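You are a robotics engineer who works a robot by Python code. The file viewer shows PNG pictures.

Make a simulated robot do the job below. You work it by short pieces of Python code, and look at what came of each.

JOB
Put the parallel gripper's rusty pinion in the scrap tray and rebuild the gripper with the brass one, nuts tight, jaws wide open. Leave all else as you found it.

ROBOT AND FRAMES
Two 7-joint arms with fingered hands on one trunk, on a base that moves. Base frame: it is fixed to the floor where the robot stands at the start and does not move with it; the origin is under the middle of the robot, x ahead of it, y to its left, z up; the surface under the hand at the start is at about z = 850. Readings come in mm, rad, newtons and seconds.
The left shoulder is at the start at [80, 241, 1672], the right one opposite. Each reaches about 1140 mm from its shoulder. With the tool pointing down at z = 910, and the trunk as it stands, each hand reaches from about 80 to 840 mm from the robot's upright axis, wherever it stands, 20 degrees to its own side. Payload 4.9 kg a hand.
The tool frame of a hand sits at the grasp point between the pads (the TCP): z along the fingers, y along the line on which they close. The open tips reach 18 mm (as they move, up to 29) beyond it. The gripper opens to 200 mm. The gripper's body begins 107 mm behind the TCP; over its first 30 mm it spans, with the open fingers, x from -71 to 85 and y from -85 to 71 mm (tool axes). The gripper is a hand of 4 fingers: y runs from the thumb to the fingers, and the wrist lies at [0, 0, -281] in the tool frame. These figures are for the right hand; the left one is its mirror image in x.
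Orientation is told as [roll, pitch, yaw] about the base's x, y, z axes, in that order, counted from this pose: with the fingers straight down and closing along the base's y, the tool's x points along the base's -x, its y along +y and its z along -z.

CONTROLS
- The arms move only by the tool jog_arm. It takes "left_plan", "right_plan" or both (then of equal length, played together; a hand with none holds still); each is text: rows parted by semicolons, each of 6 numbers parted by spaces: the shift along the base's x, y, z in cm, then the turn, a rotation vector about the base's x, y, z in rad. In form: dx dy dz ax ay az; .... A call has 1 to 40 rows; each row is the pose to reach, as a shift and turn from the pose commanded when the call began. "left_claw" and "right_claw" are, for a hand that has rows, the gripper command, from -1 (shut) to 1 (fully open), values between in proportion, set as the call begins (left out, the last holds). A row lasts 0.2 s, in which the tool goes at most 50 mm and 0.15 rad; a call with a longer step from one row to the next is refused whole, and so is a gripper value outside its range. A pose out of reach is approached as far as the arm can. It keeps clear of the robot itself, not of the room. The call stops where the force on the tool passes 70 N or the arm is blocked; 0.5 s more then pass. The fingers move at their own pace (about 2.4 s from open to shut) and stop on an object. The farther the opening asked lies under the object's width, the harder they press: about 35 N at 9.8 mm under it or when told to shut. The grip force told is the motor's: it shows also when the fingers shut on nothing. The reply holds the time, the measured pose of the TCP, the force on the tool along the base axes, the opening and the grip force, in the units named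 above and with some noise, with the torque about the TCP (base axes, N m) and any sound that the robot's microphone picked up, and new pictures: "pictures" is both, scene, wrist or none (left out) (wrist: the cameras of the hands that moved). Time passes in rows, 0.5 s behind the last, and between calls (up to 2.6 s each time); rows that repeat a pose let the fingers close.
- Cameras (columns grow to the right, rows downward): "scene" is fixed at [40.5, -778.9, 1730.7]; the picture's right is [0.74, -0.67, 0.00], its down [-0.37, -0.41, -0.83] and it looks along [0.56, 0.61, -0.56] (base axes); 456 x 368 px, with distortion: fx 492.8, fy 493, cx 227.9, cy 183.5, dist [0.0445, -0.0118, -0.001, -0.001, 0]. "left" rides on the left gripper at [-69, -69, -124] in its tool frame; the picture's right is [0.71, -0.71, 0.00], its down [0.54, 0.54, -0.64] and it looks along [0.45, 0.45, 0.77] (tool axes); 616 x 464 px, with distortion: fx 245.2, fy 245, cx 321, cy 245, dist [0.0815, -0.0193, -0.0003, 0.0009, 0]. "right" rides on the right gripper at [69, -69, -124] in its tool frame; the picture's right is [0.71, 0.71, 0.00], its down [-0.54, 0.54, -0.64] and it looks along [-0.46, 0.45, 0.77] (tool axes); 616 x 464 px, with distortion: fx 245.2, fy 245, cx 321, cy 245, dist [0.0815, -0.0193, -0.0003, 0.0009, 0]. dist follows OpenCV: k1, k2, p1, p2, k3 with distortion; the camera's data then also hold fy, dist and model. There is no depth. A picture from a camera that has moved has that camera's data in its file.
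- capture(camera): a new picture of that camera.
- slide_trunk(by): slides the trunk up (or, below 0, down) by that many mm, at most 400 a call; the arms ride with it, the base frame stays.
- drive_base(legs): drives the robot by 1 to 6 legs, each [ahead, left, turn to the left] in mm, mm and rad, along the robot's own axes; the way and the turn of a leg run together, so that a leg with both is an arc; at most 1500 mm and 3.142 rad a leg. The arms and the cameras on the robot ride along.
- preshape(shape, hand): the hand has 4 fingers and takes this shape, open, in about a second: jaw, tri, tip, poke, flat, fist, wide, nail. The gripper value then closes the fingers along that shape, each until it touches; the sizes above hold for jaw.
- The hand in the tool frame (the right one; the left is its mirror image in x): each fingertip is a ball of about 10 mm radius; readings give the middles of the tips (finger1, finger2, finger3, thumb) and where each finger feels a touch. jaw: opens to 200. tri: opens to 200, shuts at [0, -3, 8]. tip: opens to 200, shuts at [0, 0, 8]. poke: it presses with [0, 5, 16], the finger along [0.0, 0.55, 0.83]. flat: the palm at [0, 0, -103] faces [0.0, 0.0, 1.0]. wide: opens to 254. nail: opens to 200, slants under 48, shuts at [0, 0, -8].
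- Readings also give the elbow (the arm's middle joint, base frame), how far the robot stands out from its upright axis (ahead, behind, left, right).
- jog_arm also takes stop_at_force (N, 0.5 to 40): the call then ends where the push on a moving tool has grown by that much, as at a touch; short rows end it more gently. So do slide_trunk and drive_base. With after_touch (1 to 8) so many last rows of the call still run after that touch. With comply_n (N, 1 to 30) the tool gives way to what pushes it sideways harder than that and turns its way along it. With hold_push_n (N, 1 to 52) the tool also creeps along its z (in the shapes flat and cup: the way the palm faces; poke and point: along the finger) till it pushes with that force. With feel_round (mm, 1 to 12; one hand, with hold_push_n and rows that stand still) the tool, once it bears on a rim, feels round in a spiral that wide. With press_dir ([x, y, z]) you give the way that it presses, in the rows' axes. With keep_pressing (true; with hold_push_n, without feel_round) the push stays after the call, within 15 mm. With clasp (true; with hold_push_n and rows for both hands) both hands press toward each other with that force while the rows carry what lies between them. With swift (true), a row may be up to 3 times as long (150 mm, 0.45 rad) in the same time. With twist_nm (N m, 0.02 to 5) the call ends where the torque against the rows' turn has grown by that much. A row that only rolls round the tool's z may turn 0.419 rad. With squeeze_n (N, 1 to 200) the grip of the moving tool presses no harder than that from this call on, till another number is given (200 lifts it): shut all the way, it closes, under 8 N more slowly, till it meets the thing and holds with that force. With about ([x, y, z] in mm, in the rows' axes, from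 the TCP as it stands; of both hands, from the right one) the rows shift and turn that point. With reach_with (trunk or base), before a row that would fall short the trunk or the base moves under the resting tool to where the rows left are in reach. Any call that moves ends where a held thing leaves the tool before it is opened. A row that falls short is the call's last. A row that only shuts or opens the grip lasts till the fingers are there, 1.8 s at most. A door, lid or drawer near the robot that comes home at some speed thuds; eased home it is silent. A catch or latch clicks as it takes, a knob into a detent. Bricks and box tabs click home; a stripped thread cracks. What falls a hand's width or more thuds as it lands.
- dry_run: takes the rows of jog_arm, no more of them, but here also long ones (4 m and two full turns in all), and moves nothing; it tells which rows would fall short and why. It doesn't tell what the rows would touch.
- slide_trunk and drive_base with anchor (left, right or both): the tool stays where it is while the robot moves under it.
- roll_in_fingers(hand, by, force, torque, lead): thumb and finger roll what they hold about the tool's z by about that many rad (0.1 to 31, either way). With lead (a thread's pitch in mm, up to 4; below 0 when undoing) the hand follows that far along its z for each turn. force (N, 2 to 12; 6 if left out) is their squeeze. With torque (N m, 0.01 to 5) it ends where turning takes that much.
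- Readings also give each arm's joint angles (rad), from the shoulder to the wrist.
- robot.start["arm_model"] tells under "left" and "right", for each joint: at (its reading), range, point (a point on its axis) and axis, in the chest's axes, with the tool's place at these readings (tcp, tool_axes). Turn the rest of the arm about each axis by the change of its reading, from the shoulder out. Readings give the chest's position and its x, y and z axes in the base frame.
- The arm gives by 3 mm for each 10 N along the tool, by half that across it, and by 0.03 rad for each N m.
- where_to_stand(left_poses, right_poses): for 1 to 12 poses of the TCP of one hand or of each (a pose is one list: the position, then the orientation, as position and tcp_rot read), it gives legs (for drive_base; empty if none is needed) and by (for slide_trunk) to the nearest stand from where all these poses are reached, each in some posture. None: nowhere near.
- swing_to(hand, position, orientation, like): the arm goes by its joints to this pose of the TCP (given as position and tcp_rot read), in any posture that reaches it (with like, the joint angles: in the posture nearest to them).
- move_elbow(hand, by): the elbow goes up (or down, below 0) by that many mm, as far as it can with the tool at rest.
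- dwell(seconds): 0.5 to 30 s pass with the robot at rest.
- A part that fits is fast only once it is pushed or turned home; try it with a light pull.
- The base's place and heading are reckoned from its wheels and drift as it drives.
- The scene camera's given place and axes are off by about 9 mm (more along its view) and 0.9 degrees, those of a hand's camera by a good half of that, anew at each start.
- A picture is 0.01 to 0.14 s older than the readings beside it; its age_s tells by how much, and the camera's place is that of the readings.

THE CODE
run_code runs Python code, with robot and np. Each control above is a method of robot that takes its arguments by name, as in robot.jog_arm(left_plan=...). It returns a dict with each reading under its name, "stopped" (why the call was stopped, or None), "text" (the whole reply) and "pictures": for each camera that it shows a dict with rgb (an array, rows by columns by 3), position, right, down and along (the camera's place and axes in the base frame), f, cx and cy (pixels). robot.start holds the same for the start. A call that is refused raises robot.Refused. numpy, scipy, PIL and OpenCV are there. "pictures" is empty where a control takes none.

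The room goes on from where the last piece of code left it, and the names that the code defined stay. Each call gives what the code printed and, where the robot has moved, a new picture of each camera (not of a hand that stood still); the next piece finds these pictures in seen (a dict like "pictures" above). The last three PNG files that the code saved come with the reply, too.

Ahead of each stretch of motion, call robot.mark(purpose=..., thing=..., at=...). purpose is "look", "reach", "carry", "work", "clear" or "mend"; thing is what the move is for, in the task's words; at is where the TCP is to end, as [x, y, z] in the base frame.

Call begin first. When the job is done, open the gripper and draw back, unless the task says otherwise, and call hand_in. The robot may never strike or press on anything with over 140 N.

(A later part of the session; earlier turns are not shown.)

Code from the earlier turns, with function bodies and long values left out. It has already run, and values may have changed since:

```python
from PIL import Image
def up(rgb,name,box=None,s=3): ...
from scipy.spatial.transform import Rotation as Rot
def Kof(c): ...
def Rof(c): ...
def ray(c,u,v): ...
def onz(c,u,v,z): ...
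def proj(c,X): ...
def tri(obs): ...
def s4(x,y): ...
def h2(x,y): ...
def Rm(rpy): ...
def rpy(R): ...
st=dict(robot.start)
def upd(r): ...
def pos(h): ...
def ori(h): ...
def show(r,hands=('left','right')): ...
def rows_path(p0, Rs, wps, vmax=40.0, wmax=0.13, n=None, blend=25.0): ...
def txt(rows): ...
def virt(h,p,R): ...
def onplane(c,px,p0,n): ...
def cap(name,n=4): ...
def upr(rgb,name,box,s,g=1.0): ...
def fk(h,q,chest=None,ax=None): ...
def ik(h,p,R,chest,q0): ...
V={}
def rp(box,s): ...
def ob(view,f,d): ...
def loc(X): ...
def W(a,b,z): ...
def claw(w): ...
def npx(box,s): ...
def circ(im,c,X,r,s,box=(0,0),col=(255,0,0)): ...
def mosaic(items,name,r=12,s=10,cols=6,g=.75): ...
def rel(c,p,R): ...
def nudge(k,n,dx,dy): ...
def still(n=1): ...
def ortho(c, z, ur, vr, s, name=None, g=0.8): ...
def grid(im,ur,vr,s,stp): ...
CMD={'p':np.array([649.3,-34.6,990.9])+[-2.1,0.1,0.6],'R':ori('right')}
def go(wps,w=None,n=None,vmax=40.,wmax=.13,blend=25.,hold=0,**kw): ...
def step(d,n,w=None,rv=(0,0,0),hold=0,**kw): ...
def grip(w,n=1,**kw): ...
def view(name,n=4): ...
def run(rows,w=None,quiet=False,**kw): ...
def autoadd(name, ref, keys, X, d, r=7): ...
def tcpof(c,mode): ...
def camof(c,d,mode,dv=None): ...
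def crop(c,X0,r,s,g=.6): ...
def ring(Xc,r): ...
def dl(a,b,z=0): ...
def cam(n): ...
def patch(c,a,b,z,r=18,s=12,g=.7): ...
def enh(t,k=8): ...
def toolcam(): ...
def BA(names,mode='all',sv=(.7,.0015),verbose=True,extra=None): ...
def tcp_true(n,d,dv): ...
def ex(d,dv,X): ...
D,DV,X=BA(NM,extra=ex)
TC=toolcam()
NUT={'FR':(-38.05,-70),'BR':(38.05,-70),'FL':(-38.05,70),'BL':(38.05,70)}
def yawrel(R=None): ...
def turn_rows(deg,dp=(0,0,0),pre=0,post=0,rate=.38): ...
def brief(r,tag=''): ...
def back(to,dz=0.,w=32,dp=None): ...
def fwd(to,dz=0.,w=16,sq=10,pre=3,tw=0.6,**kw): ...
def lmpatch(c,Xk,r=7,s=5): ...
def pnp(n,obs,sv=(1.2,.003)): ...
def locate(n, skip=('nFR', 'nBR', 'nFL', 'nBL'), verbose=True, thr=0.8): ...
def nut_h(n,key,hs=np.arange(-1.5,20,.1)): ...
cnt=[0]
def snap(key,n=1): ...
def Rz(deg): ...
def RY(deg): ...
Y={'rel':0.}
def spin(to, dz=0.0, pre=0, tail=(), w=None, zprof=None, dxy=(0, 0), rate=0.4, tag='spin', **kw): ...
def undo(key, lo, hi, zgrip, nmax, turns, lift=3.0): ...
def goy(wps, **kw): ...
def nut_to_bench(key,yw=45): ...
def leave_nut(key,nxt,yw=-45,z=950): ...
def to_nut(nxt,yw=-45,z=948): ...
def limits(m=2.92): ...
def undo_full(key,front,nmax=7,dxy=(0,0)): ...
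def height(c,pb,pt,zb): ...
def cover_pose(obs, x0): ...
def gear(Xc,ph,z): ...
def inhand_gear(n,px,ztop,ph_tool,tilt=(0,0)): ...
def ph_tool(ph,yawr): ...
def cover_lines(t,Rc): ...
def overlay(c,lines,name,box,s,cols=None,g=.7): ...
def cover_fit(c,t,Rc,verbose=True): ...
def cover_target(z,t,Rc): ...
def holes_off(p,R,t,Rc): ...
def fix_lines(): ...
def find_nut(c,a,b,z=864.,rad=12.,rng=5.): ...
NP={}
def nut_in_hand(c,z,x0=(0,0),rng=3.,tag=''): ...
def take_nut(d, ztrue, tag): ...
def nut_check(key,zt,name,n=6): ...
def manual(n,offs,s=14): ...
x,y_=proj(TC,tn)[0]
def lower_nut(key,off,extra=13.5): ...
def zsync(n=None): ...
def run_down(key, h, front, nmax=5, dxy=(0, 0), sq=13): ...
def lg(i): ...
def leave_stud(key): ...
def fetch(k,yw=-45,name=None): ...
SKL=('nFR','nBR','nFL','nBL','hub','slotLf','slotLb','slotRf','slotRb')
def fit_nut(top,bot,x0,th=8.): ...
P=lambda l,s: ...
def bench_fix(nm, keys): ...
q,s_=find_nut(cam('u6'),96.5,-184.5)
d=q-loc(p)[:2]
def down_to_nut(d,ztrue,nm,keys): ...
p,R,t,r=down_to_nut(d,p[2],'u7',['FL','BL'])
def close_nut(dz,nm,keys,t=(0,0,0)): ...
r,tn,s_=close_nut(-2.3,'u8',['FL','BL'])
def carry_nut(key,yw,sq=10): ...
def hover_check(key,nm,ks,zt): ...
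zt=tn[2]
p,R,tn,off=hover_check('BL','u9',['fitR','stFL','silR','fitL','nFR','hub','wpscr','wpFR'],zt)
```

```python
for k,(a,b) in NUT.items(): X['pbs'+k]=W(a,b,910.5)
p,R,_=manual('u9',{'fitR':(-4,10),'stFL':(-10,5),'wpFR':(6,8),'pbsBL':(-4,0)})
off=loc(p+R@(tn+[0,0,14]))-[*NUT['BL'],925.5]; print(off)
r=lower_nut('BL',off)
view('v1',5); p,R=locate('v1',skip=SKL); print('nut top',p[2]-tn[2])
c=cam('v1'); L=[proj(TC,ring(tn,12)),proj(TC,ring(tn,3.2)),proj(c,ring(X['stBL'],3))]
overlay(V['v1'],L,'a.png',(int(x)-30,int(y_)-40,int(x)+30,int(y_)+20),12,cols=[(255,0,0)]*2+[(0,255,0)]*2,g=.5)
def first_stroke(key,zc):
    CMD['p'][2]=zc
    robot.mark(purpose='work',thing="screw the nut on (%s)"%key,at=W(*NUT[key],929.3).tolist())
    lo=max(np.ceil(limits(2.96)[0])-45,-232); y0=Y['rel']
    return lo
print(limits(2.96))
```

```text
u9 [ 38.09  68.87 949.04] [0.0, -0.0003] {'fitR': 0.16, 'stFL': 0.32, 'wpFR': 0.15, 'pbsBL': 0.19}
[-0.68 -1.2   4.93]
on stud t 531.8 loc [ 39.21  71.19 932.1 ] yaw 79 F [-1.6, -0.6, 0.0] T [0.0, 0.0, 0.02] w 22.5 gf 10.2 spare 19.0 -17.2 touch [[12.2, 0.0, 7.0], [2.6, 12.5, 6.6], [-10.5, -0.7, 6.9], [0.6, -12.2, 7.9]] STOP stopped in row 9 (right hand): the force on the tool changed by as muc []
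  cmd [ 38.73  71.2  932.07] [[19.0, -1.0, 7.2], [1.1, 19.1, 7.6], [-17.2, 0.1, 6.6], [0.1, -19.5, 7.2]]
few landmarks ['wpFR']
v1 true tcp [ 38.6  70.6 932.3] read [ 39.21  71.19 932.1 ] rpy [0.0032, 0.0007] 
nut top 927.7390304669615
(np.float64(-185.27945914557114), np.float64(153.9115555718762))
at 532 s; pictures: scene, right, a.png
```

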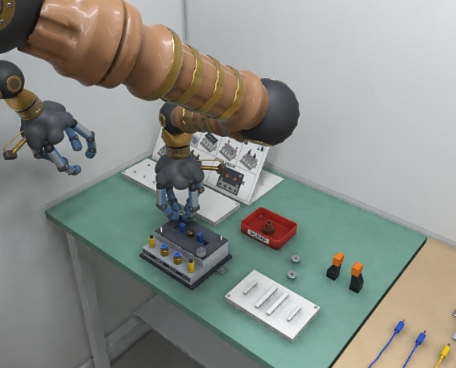

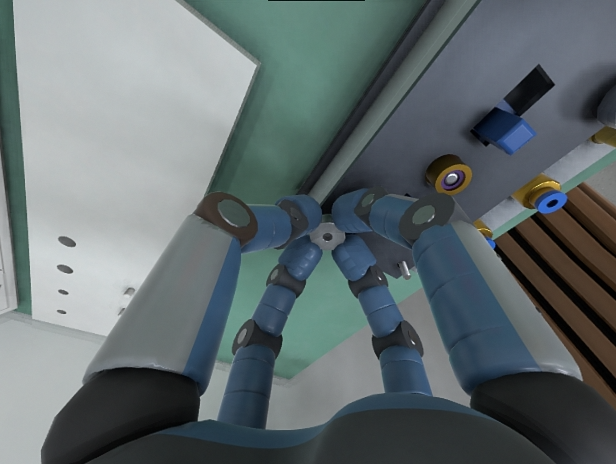

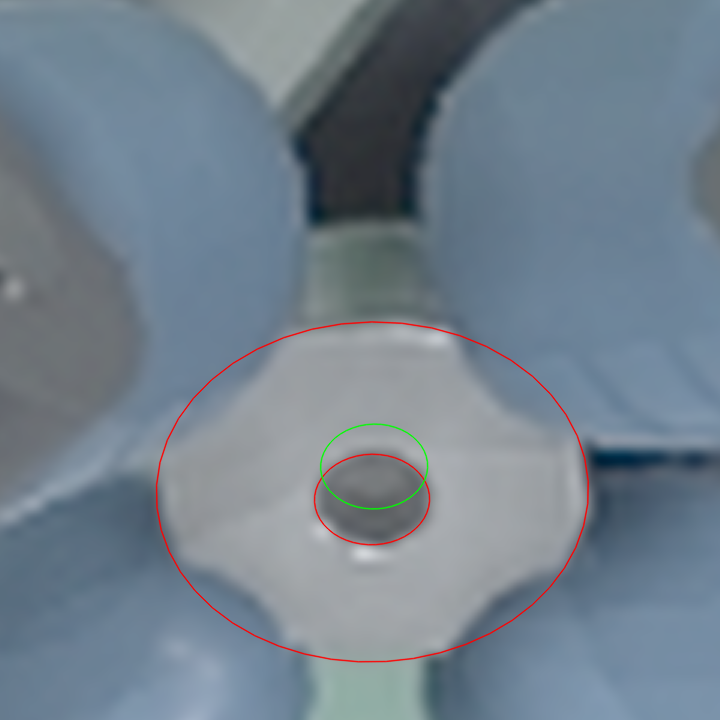

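```python
def ends(front):
    lo,hi=limits(2.96); lo=np.ceil(lo); hi=np.floor(hi)
    if front:
        while not (22<=hi%90<=27 or 63<=hi%90<=68): hi-=1
        while not 22<=lo%90<=68: lo+=1
    else:
        while 24<hi%90<68: hi-=1
    return lo,hi
def top_up(front,goal=.46):
    T=st['right_torque'][2]
    if T<goal-.06:
        lo=np.ceil(limits(2.96)[0]); to=max(lo,Y['rel']-45)
        if Y['rel']-to>3:
            r=spin(to,rate=.06,twist_nm=max(.03,goal-.04-T),tag='snug'); T=r['right_torque'][2]
    return T
def screw(key,front,zc,lo1,dxy=(0,0)):
    CMD['p'][2]=zc
    robot.mark(purpose='work',thing="screw the nut on and tighten it (%s)"%key,at=W(*NUT[key],929.3).tolist())
    turns=(Y['rel']-lo1)/360
    r=spin(lo1,dz=-.5-turns,pre=(-.5,),twist_nm=.15,tag='turn1',dxy=dxy,squeeze_n=12)
    if r['stopped']: return 'first stroke stopped'
    for i in range(6):
        lo,hi=ends(front); per=(hi-lo)/360; z=max(929.8,932.6-turns); z0=CMD['p'][2]
        up_=(935.8 if front else 934.5)-z0; dn=z-(z0+up_)
        r=spin(hi,dz=up_,pre=(0,up_*.6,up_) if i<4 else (0,0,up_*.6,up_),tail=(dn*.6,dn),w=30,twist_nm=.3,tag='back')
        if r['stopped']: return 'back stopped'
        cnt[0]+=1; view('s%d'%cnt[0],2)
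        last=turns+per>3.95
        if not last:
            r=spin(lo,dz=max(929.6,z-per)-z,pre=3,w=16,squeeze_n=13,twist_nm=.15,tag='turn')
            if r['stopped']: return 'early stop'
        else:
            r=spin(lo,dz=max(929.6,z-per)-z,pre=3,w=8,squeeze_n=28,rate=.3,twist_nm=.18,tag='last')
            if r['stopped']: print('   turns at stop %.2f'%(turns+(hi-Y['rel'])/360))
            if r['stopped'] or r['right_torque'][2]>.12:
                T=top_up(front)
                if T>.38: return 'tight %.2f'%T
        turns+=per; print('     turns %.2f'%turns)
    return 'no stop'
rows=np.array([np.r_[0,0,-.1*i,0,0,-np.radians(310)*(i+1)/15] for i in range(15)])
print(robot.dry_run(right_plan=txt(rows))['text'][:600])
```

```text
every row is in reach
right fingertips at the last pose, as now bent (base frame): [[683.0, 73.0, 924.0], [656.0, 70.0, 924.0], [654.0, 97.0, 924.0], [681.0, 99.0, 924.0]]
at 532 s; pictures: scene
```

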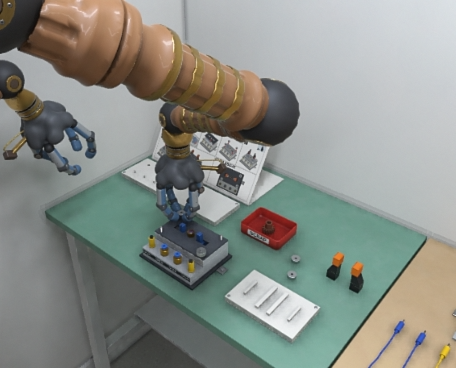

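```python
print(screw('BL',False,932.3,-202,dxy=(-.4,-.6)))
print(st['right_fingertips'],st['right_elbow'])
nm='s%d'%cnt[0]; locate(nm,skip=SKL)
view('v2',4)
Image.fromarray(np.hstack([overlay(V[n],[],None,(295,205,360,265),10,g=.8) for n in (nm,'v2')])).save('a.png')
```

```text
turn1 t 535.3 loc [ 37.63  70.72 931.7 ] cmdz 931.0 yaw -202 q7 2.683 F [-2.2, 1.0, 1.8] T [0.02, 0.02, -0.01] w 21.1 gf 11.7  []
back t 540.6 loc [ 37.61  69.91 932.1 ] cmdz 931.8 yaw 114 q7 -2.218 F [0.6, -0.6, -0.4] T [0.0, -0.01, -0.02] w 30.7 gf 0.0  []
turn t 545.4 loc [ 38.36  69.5  930.1 ] cmdz 930.9 yaw -217 q7 2.923 F [-1.9, 1.6, -0.3] T [0.03, 0.04, 0.0] w 23.6 gf 13.1  []
     turns 1.70
back t 550.7 loc [ 37.48  70.44 931.2 ] cmdz 930.9 yaw 114 q7 -2.215 F [-0.2, 0.9, 0.5] T [-0.04, 0.03, -0.02] w 29.3 gf 0.1  []
turn t 555.7 loc [ 38.58  70.98 927.8 ] cmdz 930.0 yaw -219 q7 2.951 F [-2.6, -0.2, 0.5] T [0.03, 0.06, 0.02] w 22.7 gf 13.0  []
     turns 2.63
back t 561.0 loc [ 39.51  68.42 930.3 ] cmdz 930.0 yaw 114 q7 -2.218 F [-0.3, 0.1, 0.2] T [0.02, -0.03, 0.01] w 29.6 gf 0.0  []
turn t 565.7 loc [ 38.97  70.22 929.9 ] cmdz 929.6 yaw -219 q7 2.964 F [0.4, 2.7, 0.8] T [0.03, 0.0, 0.0] w 16.7 gf 4.4  []
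     turns 3.55
back t 571.1 loc [ 38.51  69.88 930.1 ] cmdz 929.8 yaw 114 q7 -2.222 F [0.2, 0.0, 0.4] T [0.04, -0.03, 0.0] w 29.9 gf 0.0  []
last t 576.3 loc [ 37.14  71.5  929.3 ] cmdz 929.6 yaw -149 q7 2.372 F [-0.1, 5.6, 1.7] T [0.0, -0.02, 0.33] w 14.3 gf 24.3 STOP stopped in row 23 (right hand): the torque grew by the amount asked; the commanded pose is now the measured one []
   turns at stop 4.28
snug t 577.9 loc [ 38.51  71.9  929.6 ] cmdz 929.6 yaw -158 q7 2.524 F [0.1, 3.9, 0.4] T [-0.01, 0.02, 0.46] w 14.2 gf 21.8 STOP stopped in row 5 (right hand): the torque grew by the amount asked; the commanded pose is now the measured one []
tight 0.46
[[13.4, -3.8, 7.0], [1.7, 17.1, 7.9], [-16.9, -1.7, 7.8], [-0.5, -14.0, 7.6]] [387.9, -219.3, 1217.5]
few landmarks ['wpFR']
s32 true tcp [ 38.3  70.  930. ] read [ 38.51  69.88 930.1 ] rpy [0.0042, 0.0055]
at 578 s; pictures: scene, right, a.png
```

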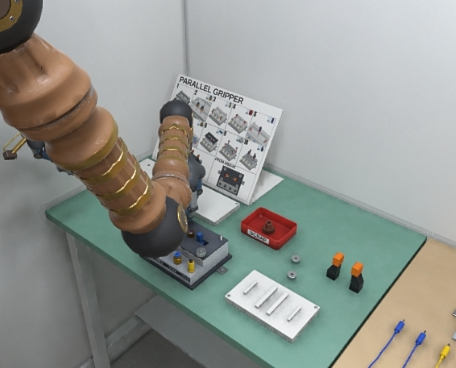

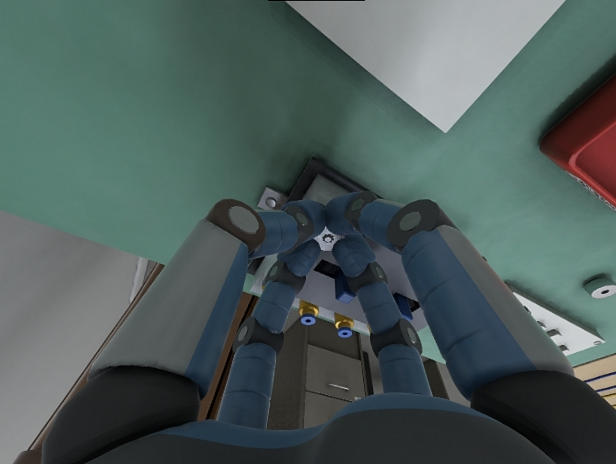

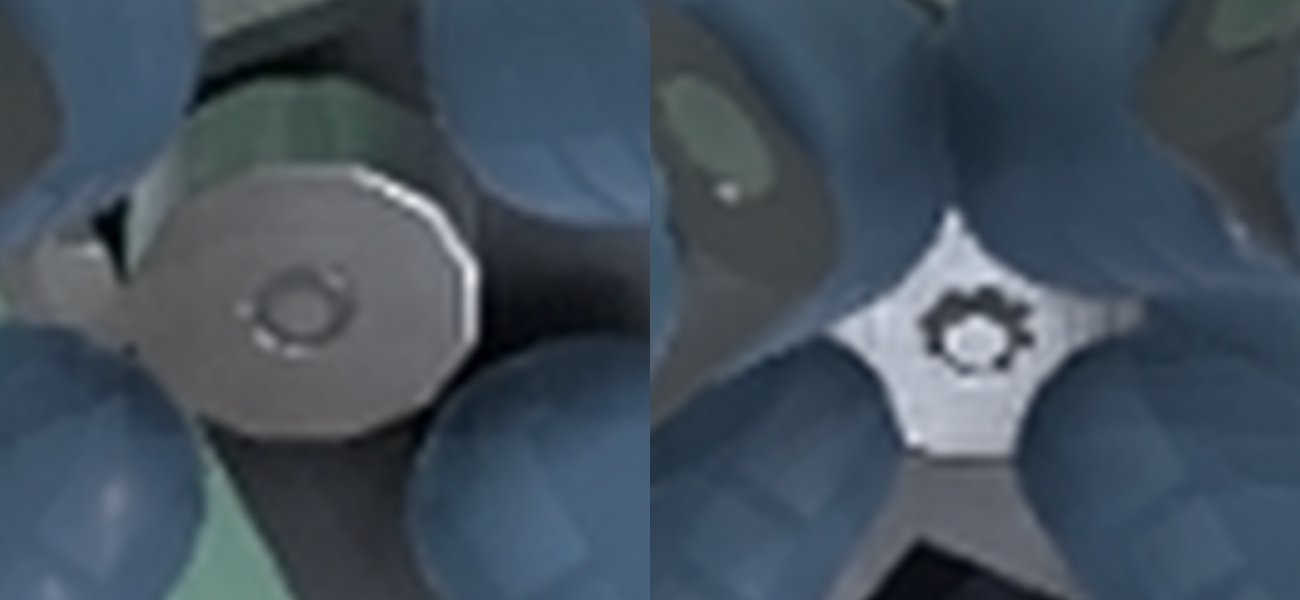

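```python
r=leave_stud('BL')
d,zt0,s_=fetch('FL')
p,R=bench_fix('fFL',['FL','BL']); q,s_=find_nut(cam('fFL'),*NP['FL']); d=q-loc(p)[:2]; print(loc(p),q,s_,d)
if s_>30 and np.abs(d).max()<4:
    p,R,t,r=down_to_nut(d,p[2],'v3',['FL','BL'])
    overlay(V['v3'],[proj(TC,ring(t,12)),proj(TC,ring(t,3.2))],'a.png',(285,190,370,275),10,g=.8)
    if np.hypot(*t[:2])<1.0 and r.get('right_touch') is None:
        r,tn,s_=close_nut(min(0,869.4-p[2]),'v4',['BL'])
overlay(V['doneBL'],[],'b.png',(270,150,390,270),8,g=.8)
```

```text
up t 580.5 loc [ 39.64  71.33 951.4 ] yaw 166 F [-0.2, 0.7, 0.0] T [0.04, 0.0, -0.04] w 26.4 gf 0.1 spare 23.6 -23.3 touch None  []
over t 585.1 loc [  93.21 -253.11  894.  ] yaw -81 F [-0.1, 0.9, 0.1] T [-0.02, 0.02, 0.0] w 37.2 gf 0.1 spare 28.9 -28.0 touch None  []
few landmarks ['rpBL']
fFL true tcp [  92.9 -253.7  893.7] read [  93.21 -253.11  894.  ] rpy [0.0016, -0.0028] 
  nut [  93.3 -255.7] 84 shift [ 0.41 -2.04]
[  92.9  -253.3   892.98] [  92.9 -255. ] 84 [ 0.  -1.7]
down t 586.3 loc [  92.27 -254.69  870.4 ] yaw -81 F [-0.4, 0.2, -0.1] T [-0.01, 0.02, -0.02] w 31.8 gf 0.1 spare 25.3 -25.0 touch None  []
  tcp [  93.01 -255.09  869.07] nut in tool [ 0.1  -0.2   5.07] 85
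grip t 587.6 loc [  92.32 -255.    870.7 ] yaw -81 F [0.0, -0.1, -0.2] T [0.01, 0.02, 0.01] w 22.9 gf 7.2 spare 19.4 -19.6 touch [[12.2, 1.2, 7.4], [0.4, 11.7, 7.3], [-10.2, -1.7, 7.0], [-1.4, -11.6, 7.5]]  []
   [[19.4, -0.1, 6.8], [0.4, 18.8, 6.7], [-19.6, 0.3, 6.7], [0.3, -19.5, 7.1]]
  tcp [  92.35 -255.57  870.26] nut in tool [-0.3   1.2   6.26] 66
at 588 s; pictures: scene, right, a.png, c.png, b.png
```

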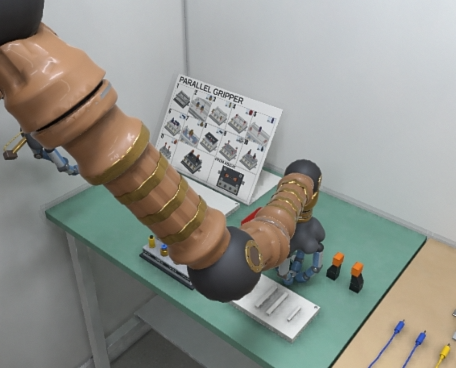

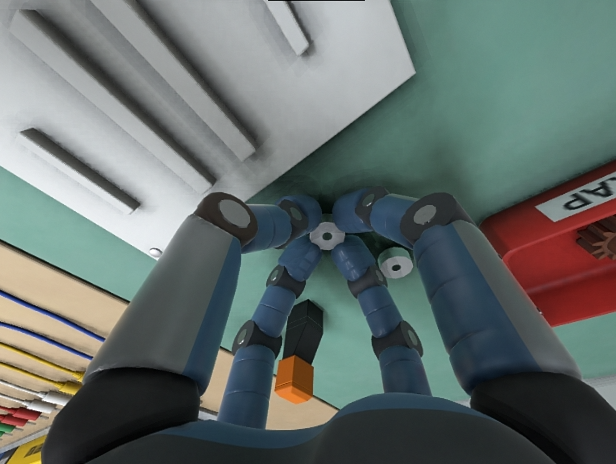

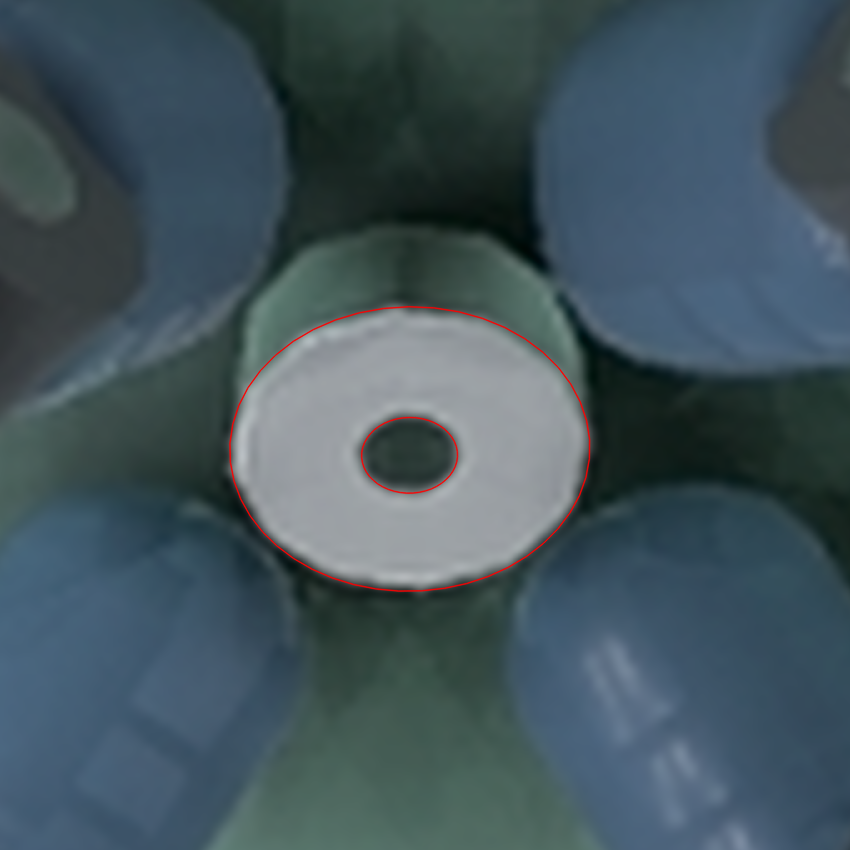

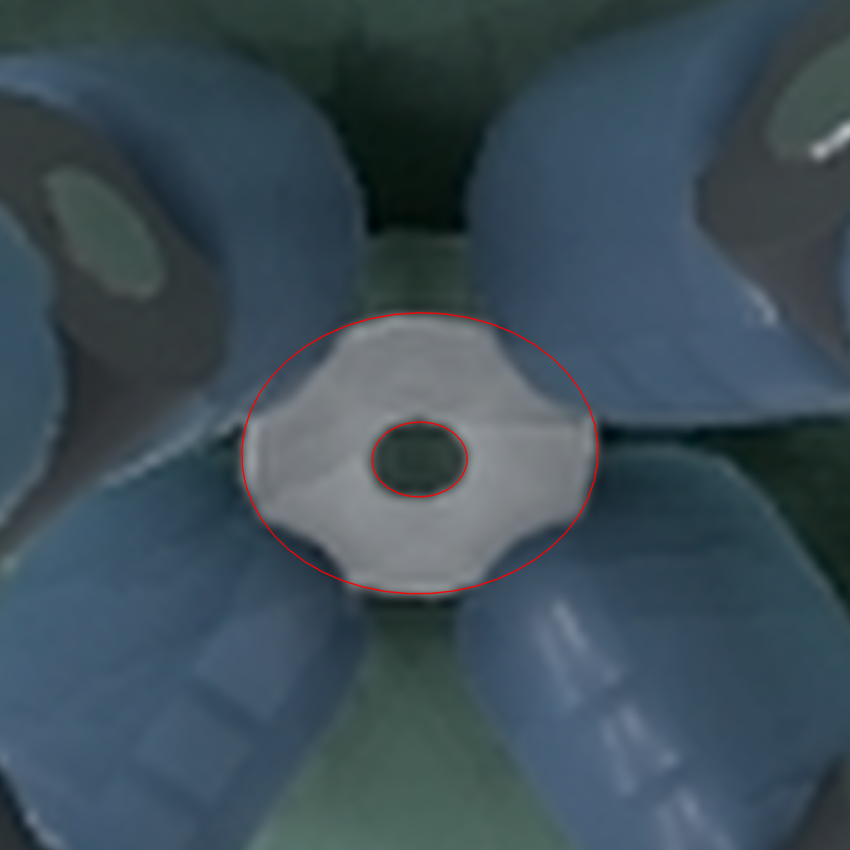

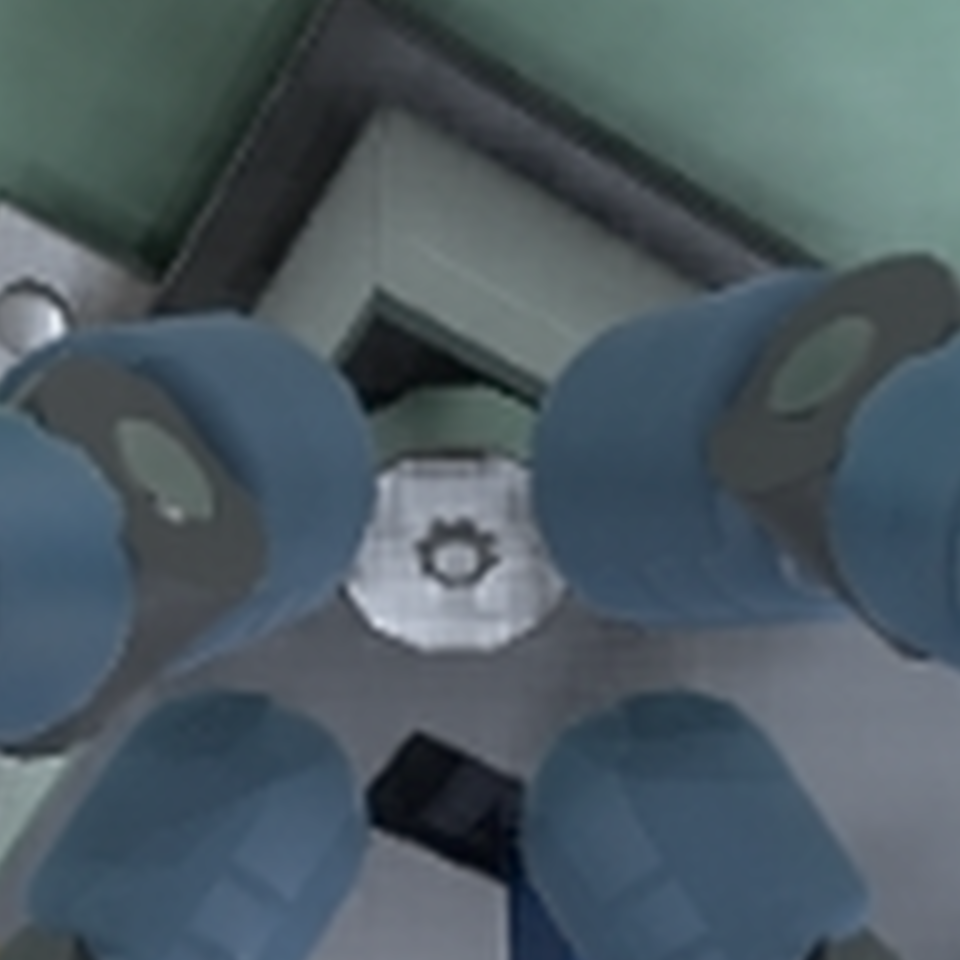

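```python
def resync_yaw(est):
    ym=yawrel(ori('right')); ym=ym+360*np.round((est-ym)/360); Y['rel']=float(ym); CMD['R']=RY(ym); return ym
_spin0=spin
def spin(to,**kw):
    r=_spin0(to,**kw)
    if r['stopped']:
        e=Y['rel']; print('   yaw',round(e),'->',round(resync_yaw(e),1))
        if 'measured one' in r['stopped']: CMD['p']=(CMD['p']+pos('right'))/2
    return r
print(resync_yaw(-81), loc(CMD['p']), rpy(ori('right')), [np.round(rpy(tcpof(V[n],'cam')[1])[:2],4) for n in ('fFL','v3','v4')])
CMD['p']=W(92.6,-255.1,869.7)
zt=5.2
r=carry_nut('BR',80)
p,R,tn,off=hover_check('BR','v5',['tabR','stFL','silR','fitR','stFR','hub','rpBL','wpFR'],zt)
```

```text
-80.72947429822895 [  92.9  -256.6   870.42] [ 0.   -0.   -1.26] [array([ 0., -0.]), array([-0., -0.]), array([ 0., -0.])]
hover t 592.9 loc [ 38.82 -69.65 950.  ] yaw 80 F [-0.6, 0.1, -0.2] T [0.03, 0.03, -0.01] w 21.8 gf 7.1 spare 19.7 -19.2 touch [[12.3, -0.3, 7.3], [0.9, 11.7, 6.8], [-11.0, -1.3, 6.9], [-0.7, -12.0, 8.6]]  []
  limits [-198.  142.]
v5 true tcp [ 37.7 -70.4 950.3] read [ 38.82 -69.65 950.  ] rpy [-0.0047, -0.0044] {'fitL': 0.05, 'wpFR': 2.98, 'wpscr': 0.77, 'chBR': 5.47, 'rpBL': 0.19}
nut in tool [0.6 0.2 5.2] 57 offset [-0.53 -0.93  5.62]
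at 593 s; pictures: scene, right, b.png, a.png
```

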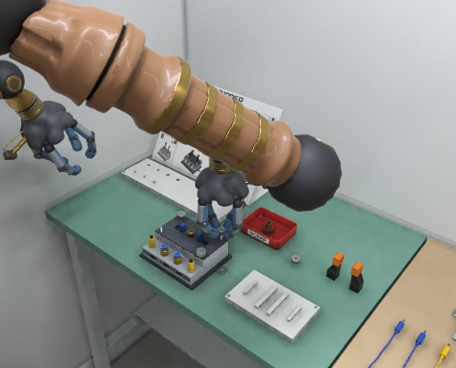

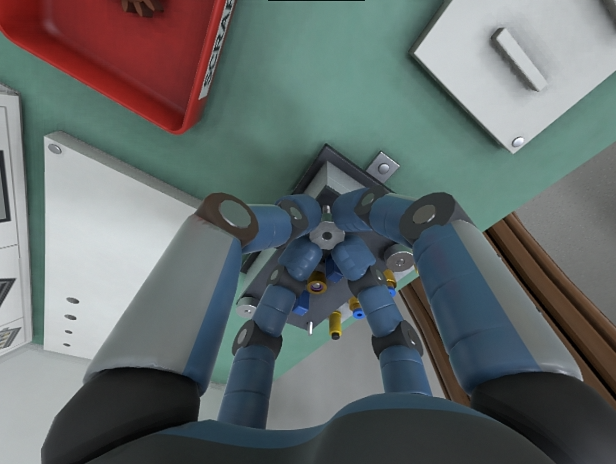

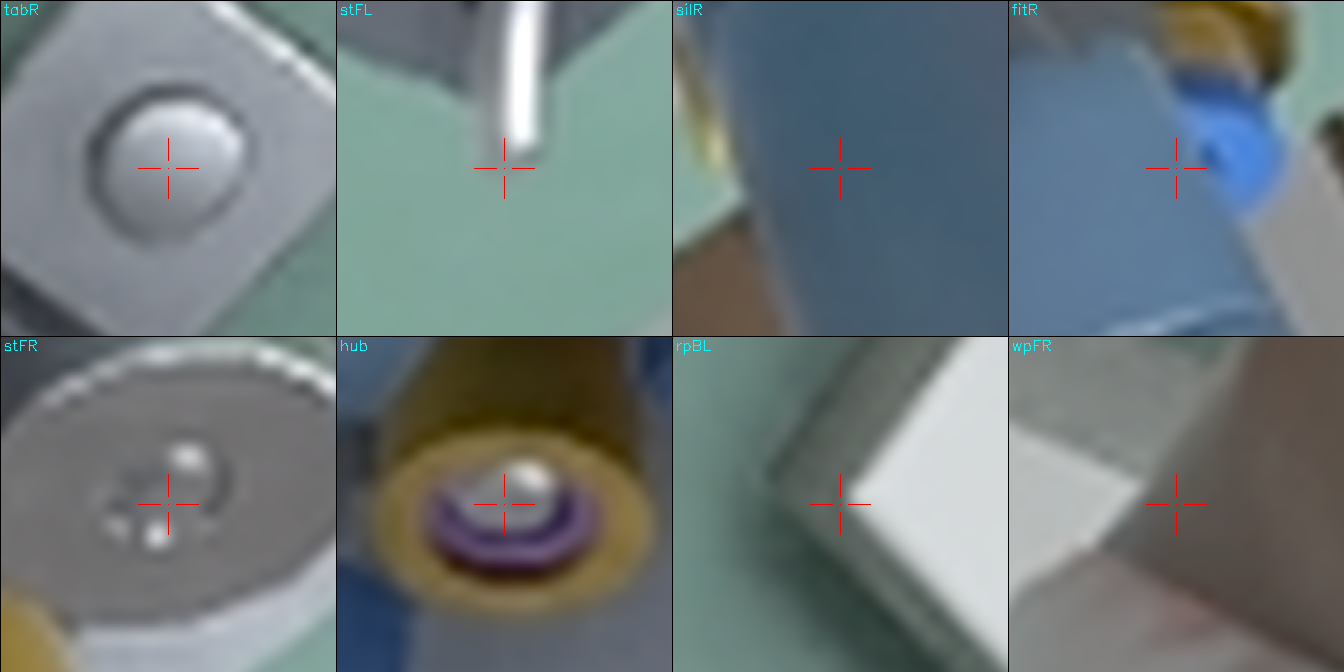

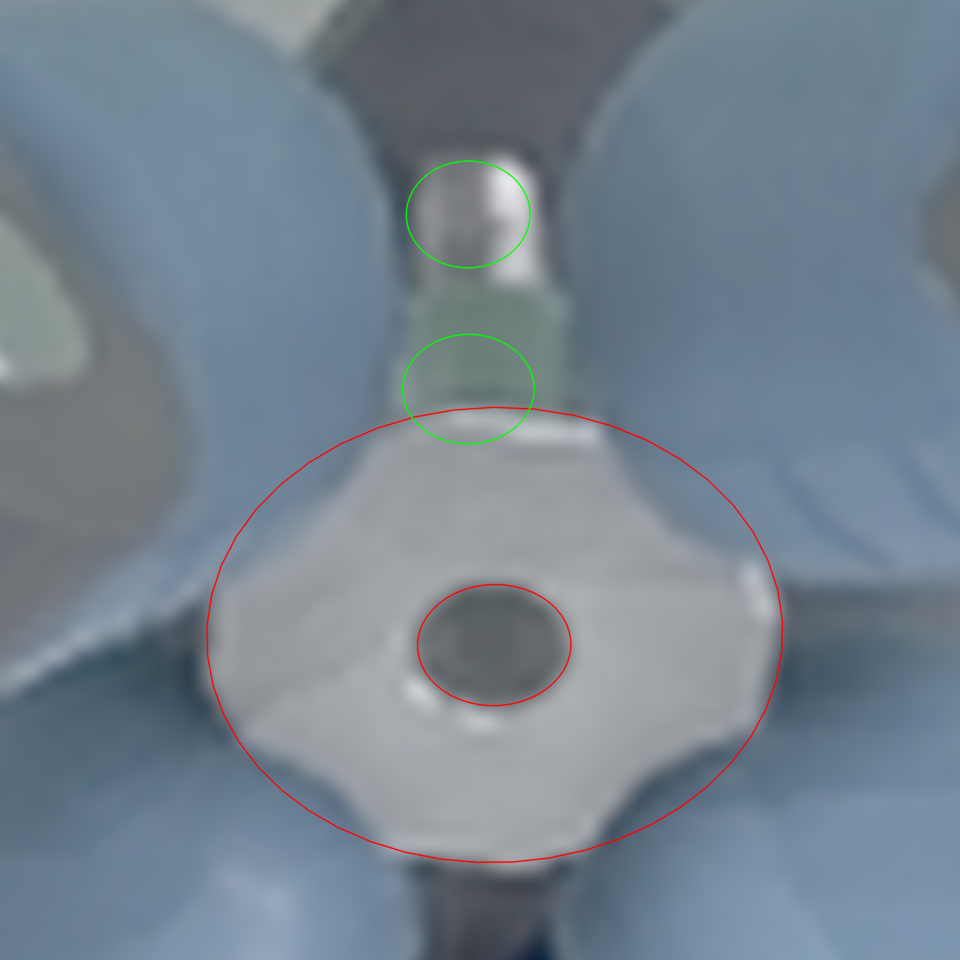

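```python
p,R,_=manual('v5',{'tabR':(2,-3),'stFL':(5,-3),'stFR':(-2,-10),'rpBL':(8,-7),'pbsBR':(7,-4)})
off=loc(p+R@(tn+[0,0,14]))-[*NUT['BR'],925.5]; print(off)
r=lower_nut('BR',off)
c=view('v6',5); zc=np.mean([c['p'][2],tcpof(c,'cam')[0][2],CMD['p'][2]+(p[2]-949)*.5]); print('tcp z',c['p'][2],tcpof(c,'cam')[0][2],zc,'nut top',zc-tn[2])
L=[proj(TC,ring(tn,12)),proj(TC,ring(tn,3.2)),proj(cam('v6'),ring(X['stBR'],3))]
overlay(V['v6'],L,'a.png',(int(x)-30,int(y_)-40,int(x)+30,int(y_)+20),12,cols=[(255,0,0)]*2+[(0,255,0)]*2,g=.5)
if r['stopped'] and 926.5<zc-tn[2]<929.8:
    e=np.array(NUT['BR'])-(loc(CMD['p'])[:2]+loc(pos('right'))[:2])/2
    print(screw('BR',False,zc,-198,dxy=np.clip(e*.6,-.7,.7)))
    view('v7',4); nm='s%d'%cnt[0]
    Image.fromarray(np.hstack([overlay(V[n],[],None,(295,205,360,265),10,g=.8) for n in (nm,'v7')])).save('b.png')
```

```text
v5 [ 38.18 -70.06 950.34] [0.0018, -0.0026] {'tabR': 0.21, 'stFL': 0.32, 'stFR': 0.51, 'rpBL': 0.07, 'pbsBR': 0.07}
[-0.2  -0.56  5.64]
on stud t 595.4 loc [ 37.68 -69.18 933.1 ] yaw 80 F [-0.9, -2.6, 0.1] T [-0.03, -0.02, -0.01] w 22.1 gf 10.4 spare 19.1 -19.2 touch [[12.0, 0.7, 7.2], [0.9, 11.1, 7.1], [-10.5, -0.7, 7.5], [-1.8, -12.3, 6.9]] STOP stopped in row 9 (right hand): the force on the tool changed by as muc []
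  cmd [ 38.25 -69.44 933.12] [[19.1, -0.2, 7.4], [0.4, 19.3, 6.4], [-19.2, 0.0, 6.5], [-1.0, -18.4, 7.3]]
tcp z 933.1 932.8102558854778 933.2341597846716 nut top 928.0341597846716
turn1 t 598.9 loc [ 38.65 -68.71 931.6 ] cmdz 932.0 yaw -198 q7 2.279 F [0.4, -1.6, 1.8] T [0.04, 0.01, 0.03] w 22.4 gf 8.8  []
back t 603.8 loc [ 38.46 -68.68 930.1 ] cmdz 931.8 yaw 102 q7 -2.244 F [0.6, -0.2, 0.5] T [0.0, 0.0, 0.0] w 30.5 gf 0.1  []
turn t 608.6 loc [ 38.07 -69.23 928.  ] cmdz 930.9 yaw -237 q7 2.93 F [-2.6, -1.8, -0.4] T [-0.01, 0.06, 0.01] w 24.0 gf 12.5  []
     turns 1.71
back t 613.8 loc [ 38.89 -69.15 930.4 ] cmdz 930.9 yaw 100 q7 -2.213 F [0.0, 0.1, -0.6] T [0.01, -0.01, -0.03] w 30.8 gf 0.1  []
turn t 618.8 loc [ 38.13 -68.13 928.5 ] cmdz 929.9 yaw -238 q7 2.939 F [-0.7, -1.9, 0.1] T [-0.02, 0.08, 0.04] w 23.8 gf 13.1  []
     turns 2.65
back t 624.0 loc [ 39.27 -69.31 929.8 ] cmdz 929.9 yaw 99 q7 -2.211 F [-1.2, -0.2, 2.7] T [-0.03, 0.1, -0.02] w 30.1 gf 0.1  []
turn t 629.0 loc [ 37.72 -69.59 928.  ] cmdz 929.6 yaw -239 q7 2.96 F [-1.4, -2.5, 0.1] T [-0.03, -0.01, 0.02] w 19.8 gf 12.8  []
     turns 3.59
back t 634.1 loc [ 38.68 -69.93 929.6 ] cmdz 929.8 yaw 100 q7 -2.231 F [0.0, -1.2, 0.7] T [0.01, 0.0, 0.03] w 31.4 gf 0.0  []
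last t 640.2 loc [ 40.71 -71.24 925.5 ] cmdz 929.6 yaw -196 q7 2.93 F [3.3, 0.5, -1.7] T [-0.06, 0.13, 0.14] w 19.0 gf 27.8 STOP stopped in row 24 (right hand): the torque grew by the amount asked; the commanded pose is now the measured one []
   yaw -196 -> -238.0
   turns at stop 4.53
     turns 4.53
back t 645.6 loc [ 40.33 -71.08 929.2 ] cmdz 929.8 yaw 99 q7 -2.267 F [-1.5, 0.4, 2.0] T [-0.01, 0.07, 0.0] w 29.8 gf 0.0  []
last t 648.6 loc [ 35.29 -74.38 927.9 ] cmdz 929.8 yaw 20 q7 -0.887 F [-4.8, -3.1, 4.1] T [0.09, 0.03, -0.06] w 11.9 gf 20.4 STOP stopped in row 11 (right hand): the torque grew by the amount asked; the commanded pose is now the measured one []
   yaw 20 -> 4.6
   turns at stop 4.79
snug t 651.4 loc [ 32.01 -74.71 928.  ] cmdz 928.8 yaw -7 q7 -0.689 F [-8.5, -4.1, 3.5] T [0.19, -0.06, 0.36] w 5.9 gf 0.7 STOP stopped in row 6 (right hand): the torque grew by the amount asked; the commanded pose is now the measured one []
   yaw -7 -> -9.9
     turns 5.47
back t 655.3 loc [ 33.56 -73.83 929.6 ] cmdz 929.8 yaw 114 q7 -2.468 F [2.9, 0.7, 4.0] T [0.03, -0.22, -0.05] w 30.2 gf 0.0  []
last t 659.9 loc [ 31.57 -65.35 935.9 ] cmdz 929.7 yaw -77 q7 0.857 F [0.8, 9.7, 9.3] T [0.16, -0.04, 0.05] w 12.9 gf 9.1 STOP stopped in row 19 (right hand): the held thing left the tool; the commanded pose is now the measured one []
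   yaw -77 -> -114.5
   turns at stop 6.10
snug t 663.4 loc [ 34.57 -68.31 942.6 ] cmdz 932.8 yaw -159 q7 1.602 F [8.0, 5.4, 20.9] T [-0.15, -0.24, 0.1] w 8.4 gf 0.1  []
     turns 6.39
no stop
at 663 s; pictures: scene, right, a.png, b.png
```

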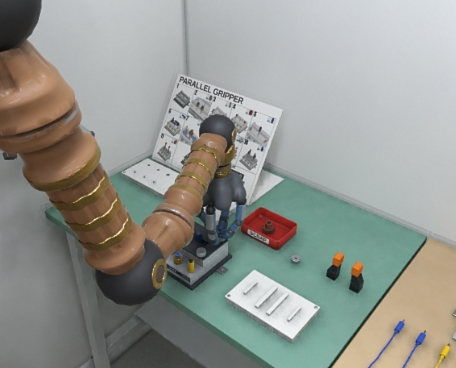

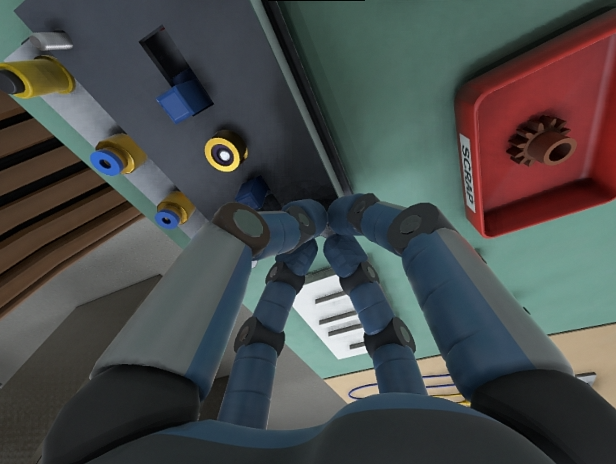

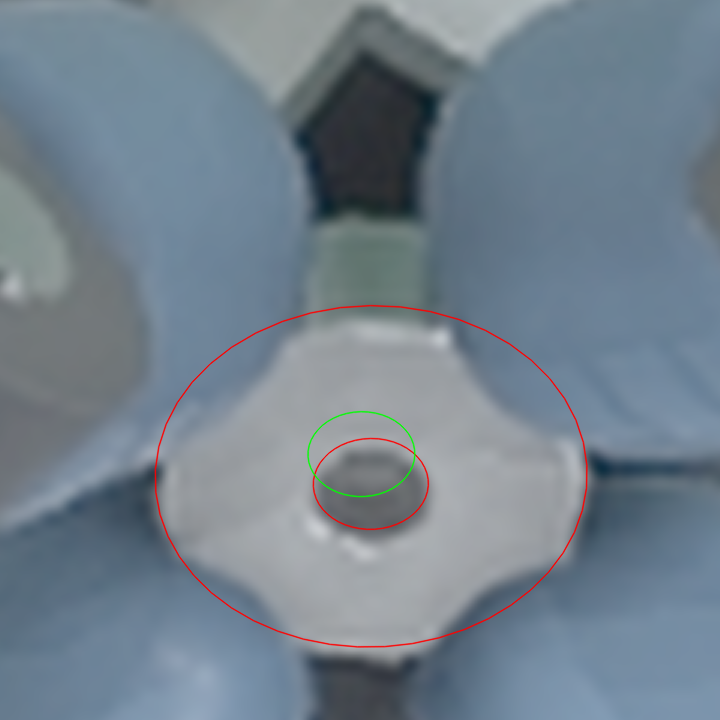

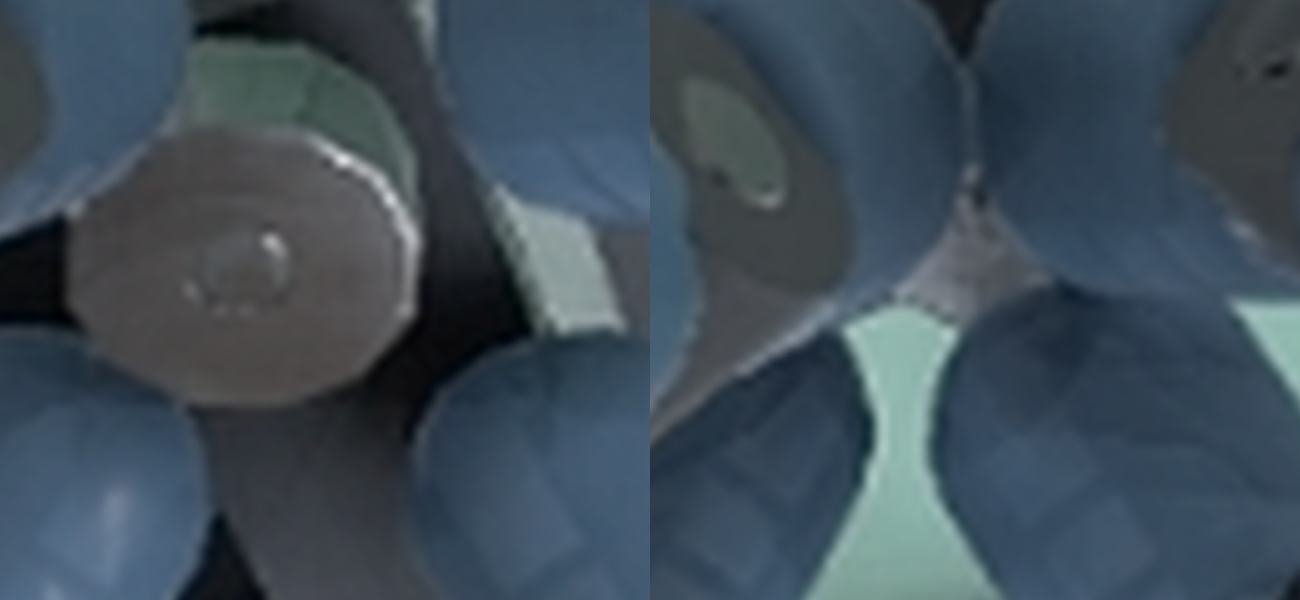

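```python
robot.mark(purpose='mend',thing="tips that slid off the nut (BR): lift and centre again",at=W(*NUT['BR'],944).tolist())
resync_yaw(Y['rel'])
a=np.radians(-100-Y['rel'])
rows=[np.r_[dl(da,db,z),0,0,a*t] for da,db,z,t in ((0,0,5,0),(1,0,8,.05),(2,0,9,.17),(3,-.3,9,.3),(4,-.6,9,.43),(4.5,-1,9,.56),(5,-1.3,9,.69),(5.5,-1.5,9,.82),(5.5,-1.5,9,.94),(5.5,-1.5,9,1))]
r=run(rows,w=31,quiet=True); brief(r,'lift'); resync_yaw(-100); print(Y, np.round(rpy(ori('right')),4).tolist(),r['right_fingertips'])
view('w1',8); p,R=locate('w1',skip=SKL); c=cam('w1')
mosaic([(k,V['w1'],proj(c,X[k])[0]) for k in ['tabR','stBR','stFR','silR','fitR','hub','rpBL','fitL']],'b.png',r=12,s=14,cols=4)
L=[proj(c,ring(W(*NUT['BR'],924.5),12)),proj(c,ring(X['stBR'],2.3))]
overlay(V['w1'],L,'a.png',(290,180,365,255),12,g=.7)
```

```text
lift t 666.1 loc [ 37.06 -69.89 941.5 ] yaw -100 F [0.1, 0.5, 0.4] T [0.03, -0.03, 0.04] w 31.7 gf 0.1 spare 26.6 -24.7 touch None  []
{'rel': -99.63708153754612} [-0.005, 0.013, -1.593] [[26.6, -0.7, 8.8], [0.3, 25.3, 7.3], [-24.7, -0.2, 8.6], [0.1, -24.4, 7.6]]
w1 true tcp [ 37.4 -69.1 942.1] read [ 37.06 -69.89 941.5 ] rpy [-0.0065, 0.0124] {'wpFR': 0.98, 'wpscr': 0.24, 'chBR': 0.23, 'rpBL': 0.3}
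at 666 s; pictures: scene, right, b.png, a.png
```

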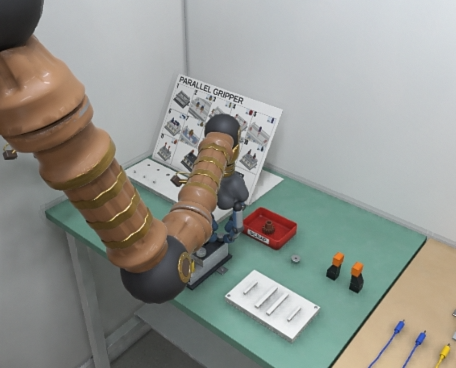

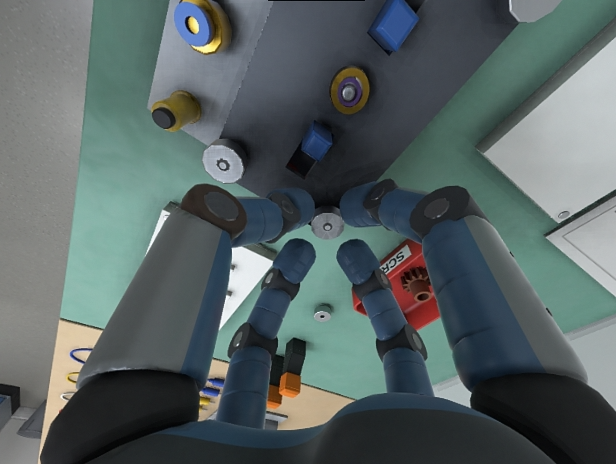

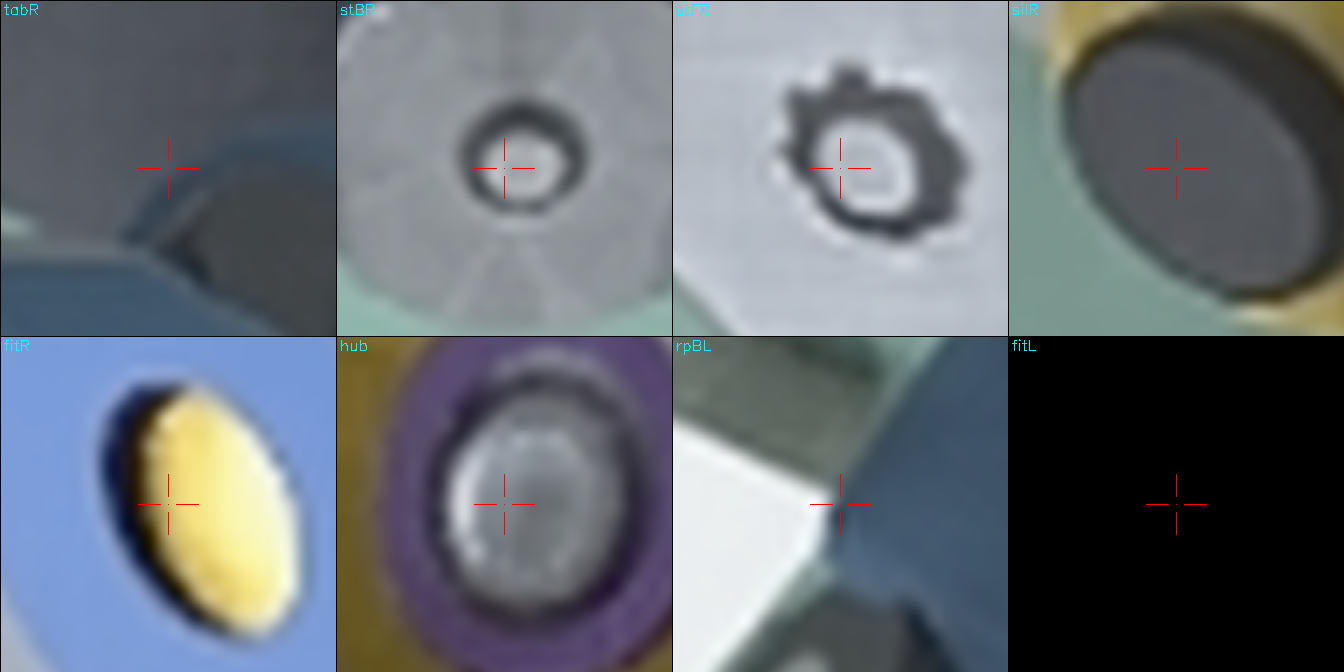

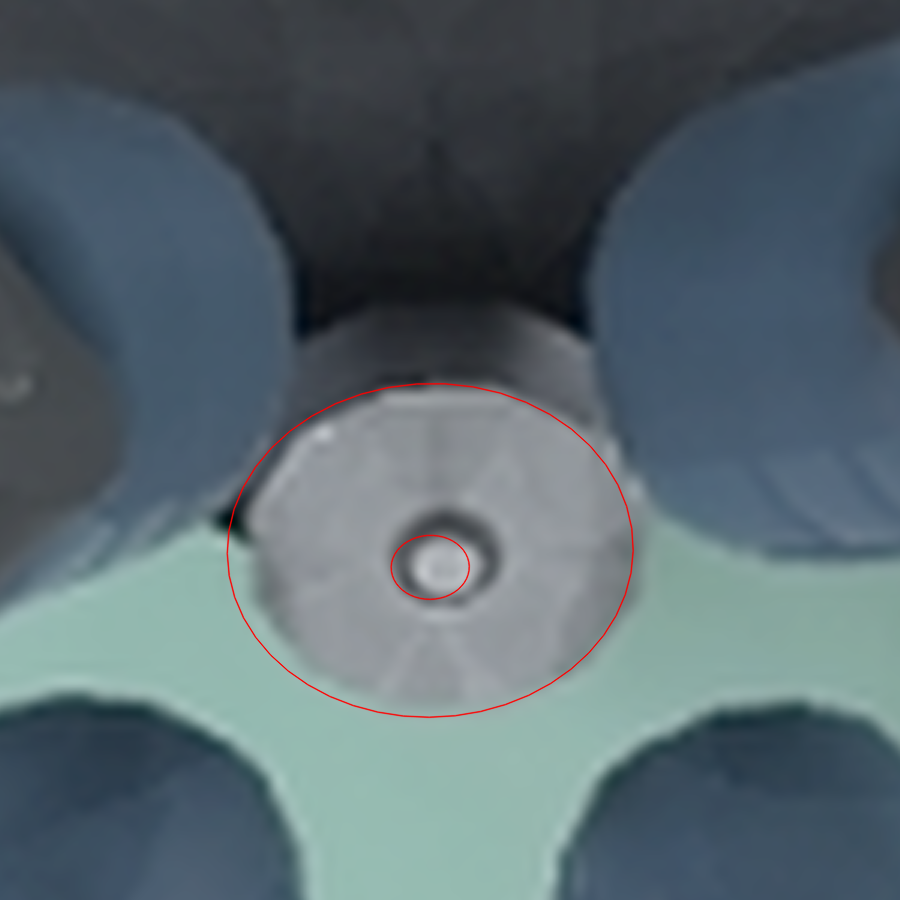

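```python
p,R,_=manual('w1',{'stBR':(18,0),'stFR':(25,-3),'silR':(18,0),'fitR':(32,6)})
e=np.array([*NUT['BR'],929.9])-loc(p); print(e)
rl=Rot.from_matrix(RY(Y['rel'])@R.T).as_rotvec(); rl[2]=0; rl[:2]+=[.001,.002]; print(np.round(rl,4).tolist())
robot.mark(purpose='work',thing="tighten the nut (BR)",at=W(*NUT['BR'],929.7).tolist())
r=run([np.r_[dl(e[0]*t,e[1]*t,e[2]*s_),rl*t] for t,s_ in ((.7,.25),(1,.65),(1,.92),(1,1))],quiet=True); brief(r,'down')
CMD['R']=RY(Y['rel'])
view('w2',6); p,R=locate('w2',skip=SKL+('wpFR',))
t,s_=nut_in_hand(V['w2'],p[2]-924.5); print(t,s_)
c=cam('w2'); mosaic([(k,V['w2'],proj(c,X[k])[0]) for k in ['stBR','stFR','silR','hub']],'b.png',r=12,s=14,cols=4)
overlay(V['w2'],[proj(TC,ring(t,12))],'a.png',(290,195,365,270),10,g=.7)
```

```text
w1 [ 36.59 -69.57 942.25] [-0.0056, 0.0157] {'stBR': 0.11, 'stFR': 0.3, 'silR': 0.43, 'fitR': 0.25}
[  1.46  -0.43 -12.35]
[-0.0148, -0.0032, 0.0]
down t 667.0 loc [ 37.02 -70.19 929.3 ] yaw -100 F [-0.9, 0.2, 1.0] T [-0.01, 0.0, -0.01] w 31.7 gf 0.0 spare 26.6 -24.7 touch None  []
w2 true tcp [ 38.2 -70.9 929.5] read [ 37.02 -70.19 929.3 ] rpy [0.001, 0.0075] {'wpscr': 0.15, 'chBR': 0.18, 'rpBL': 0.02}
[ 0.7  -0.    5.01] 51
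at 667 s; pictures: scene, right, b.png, a.png
```

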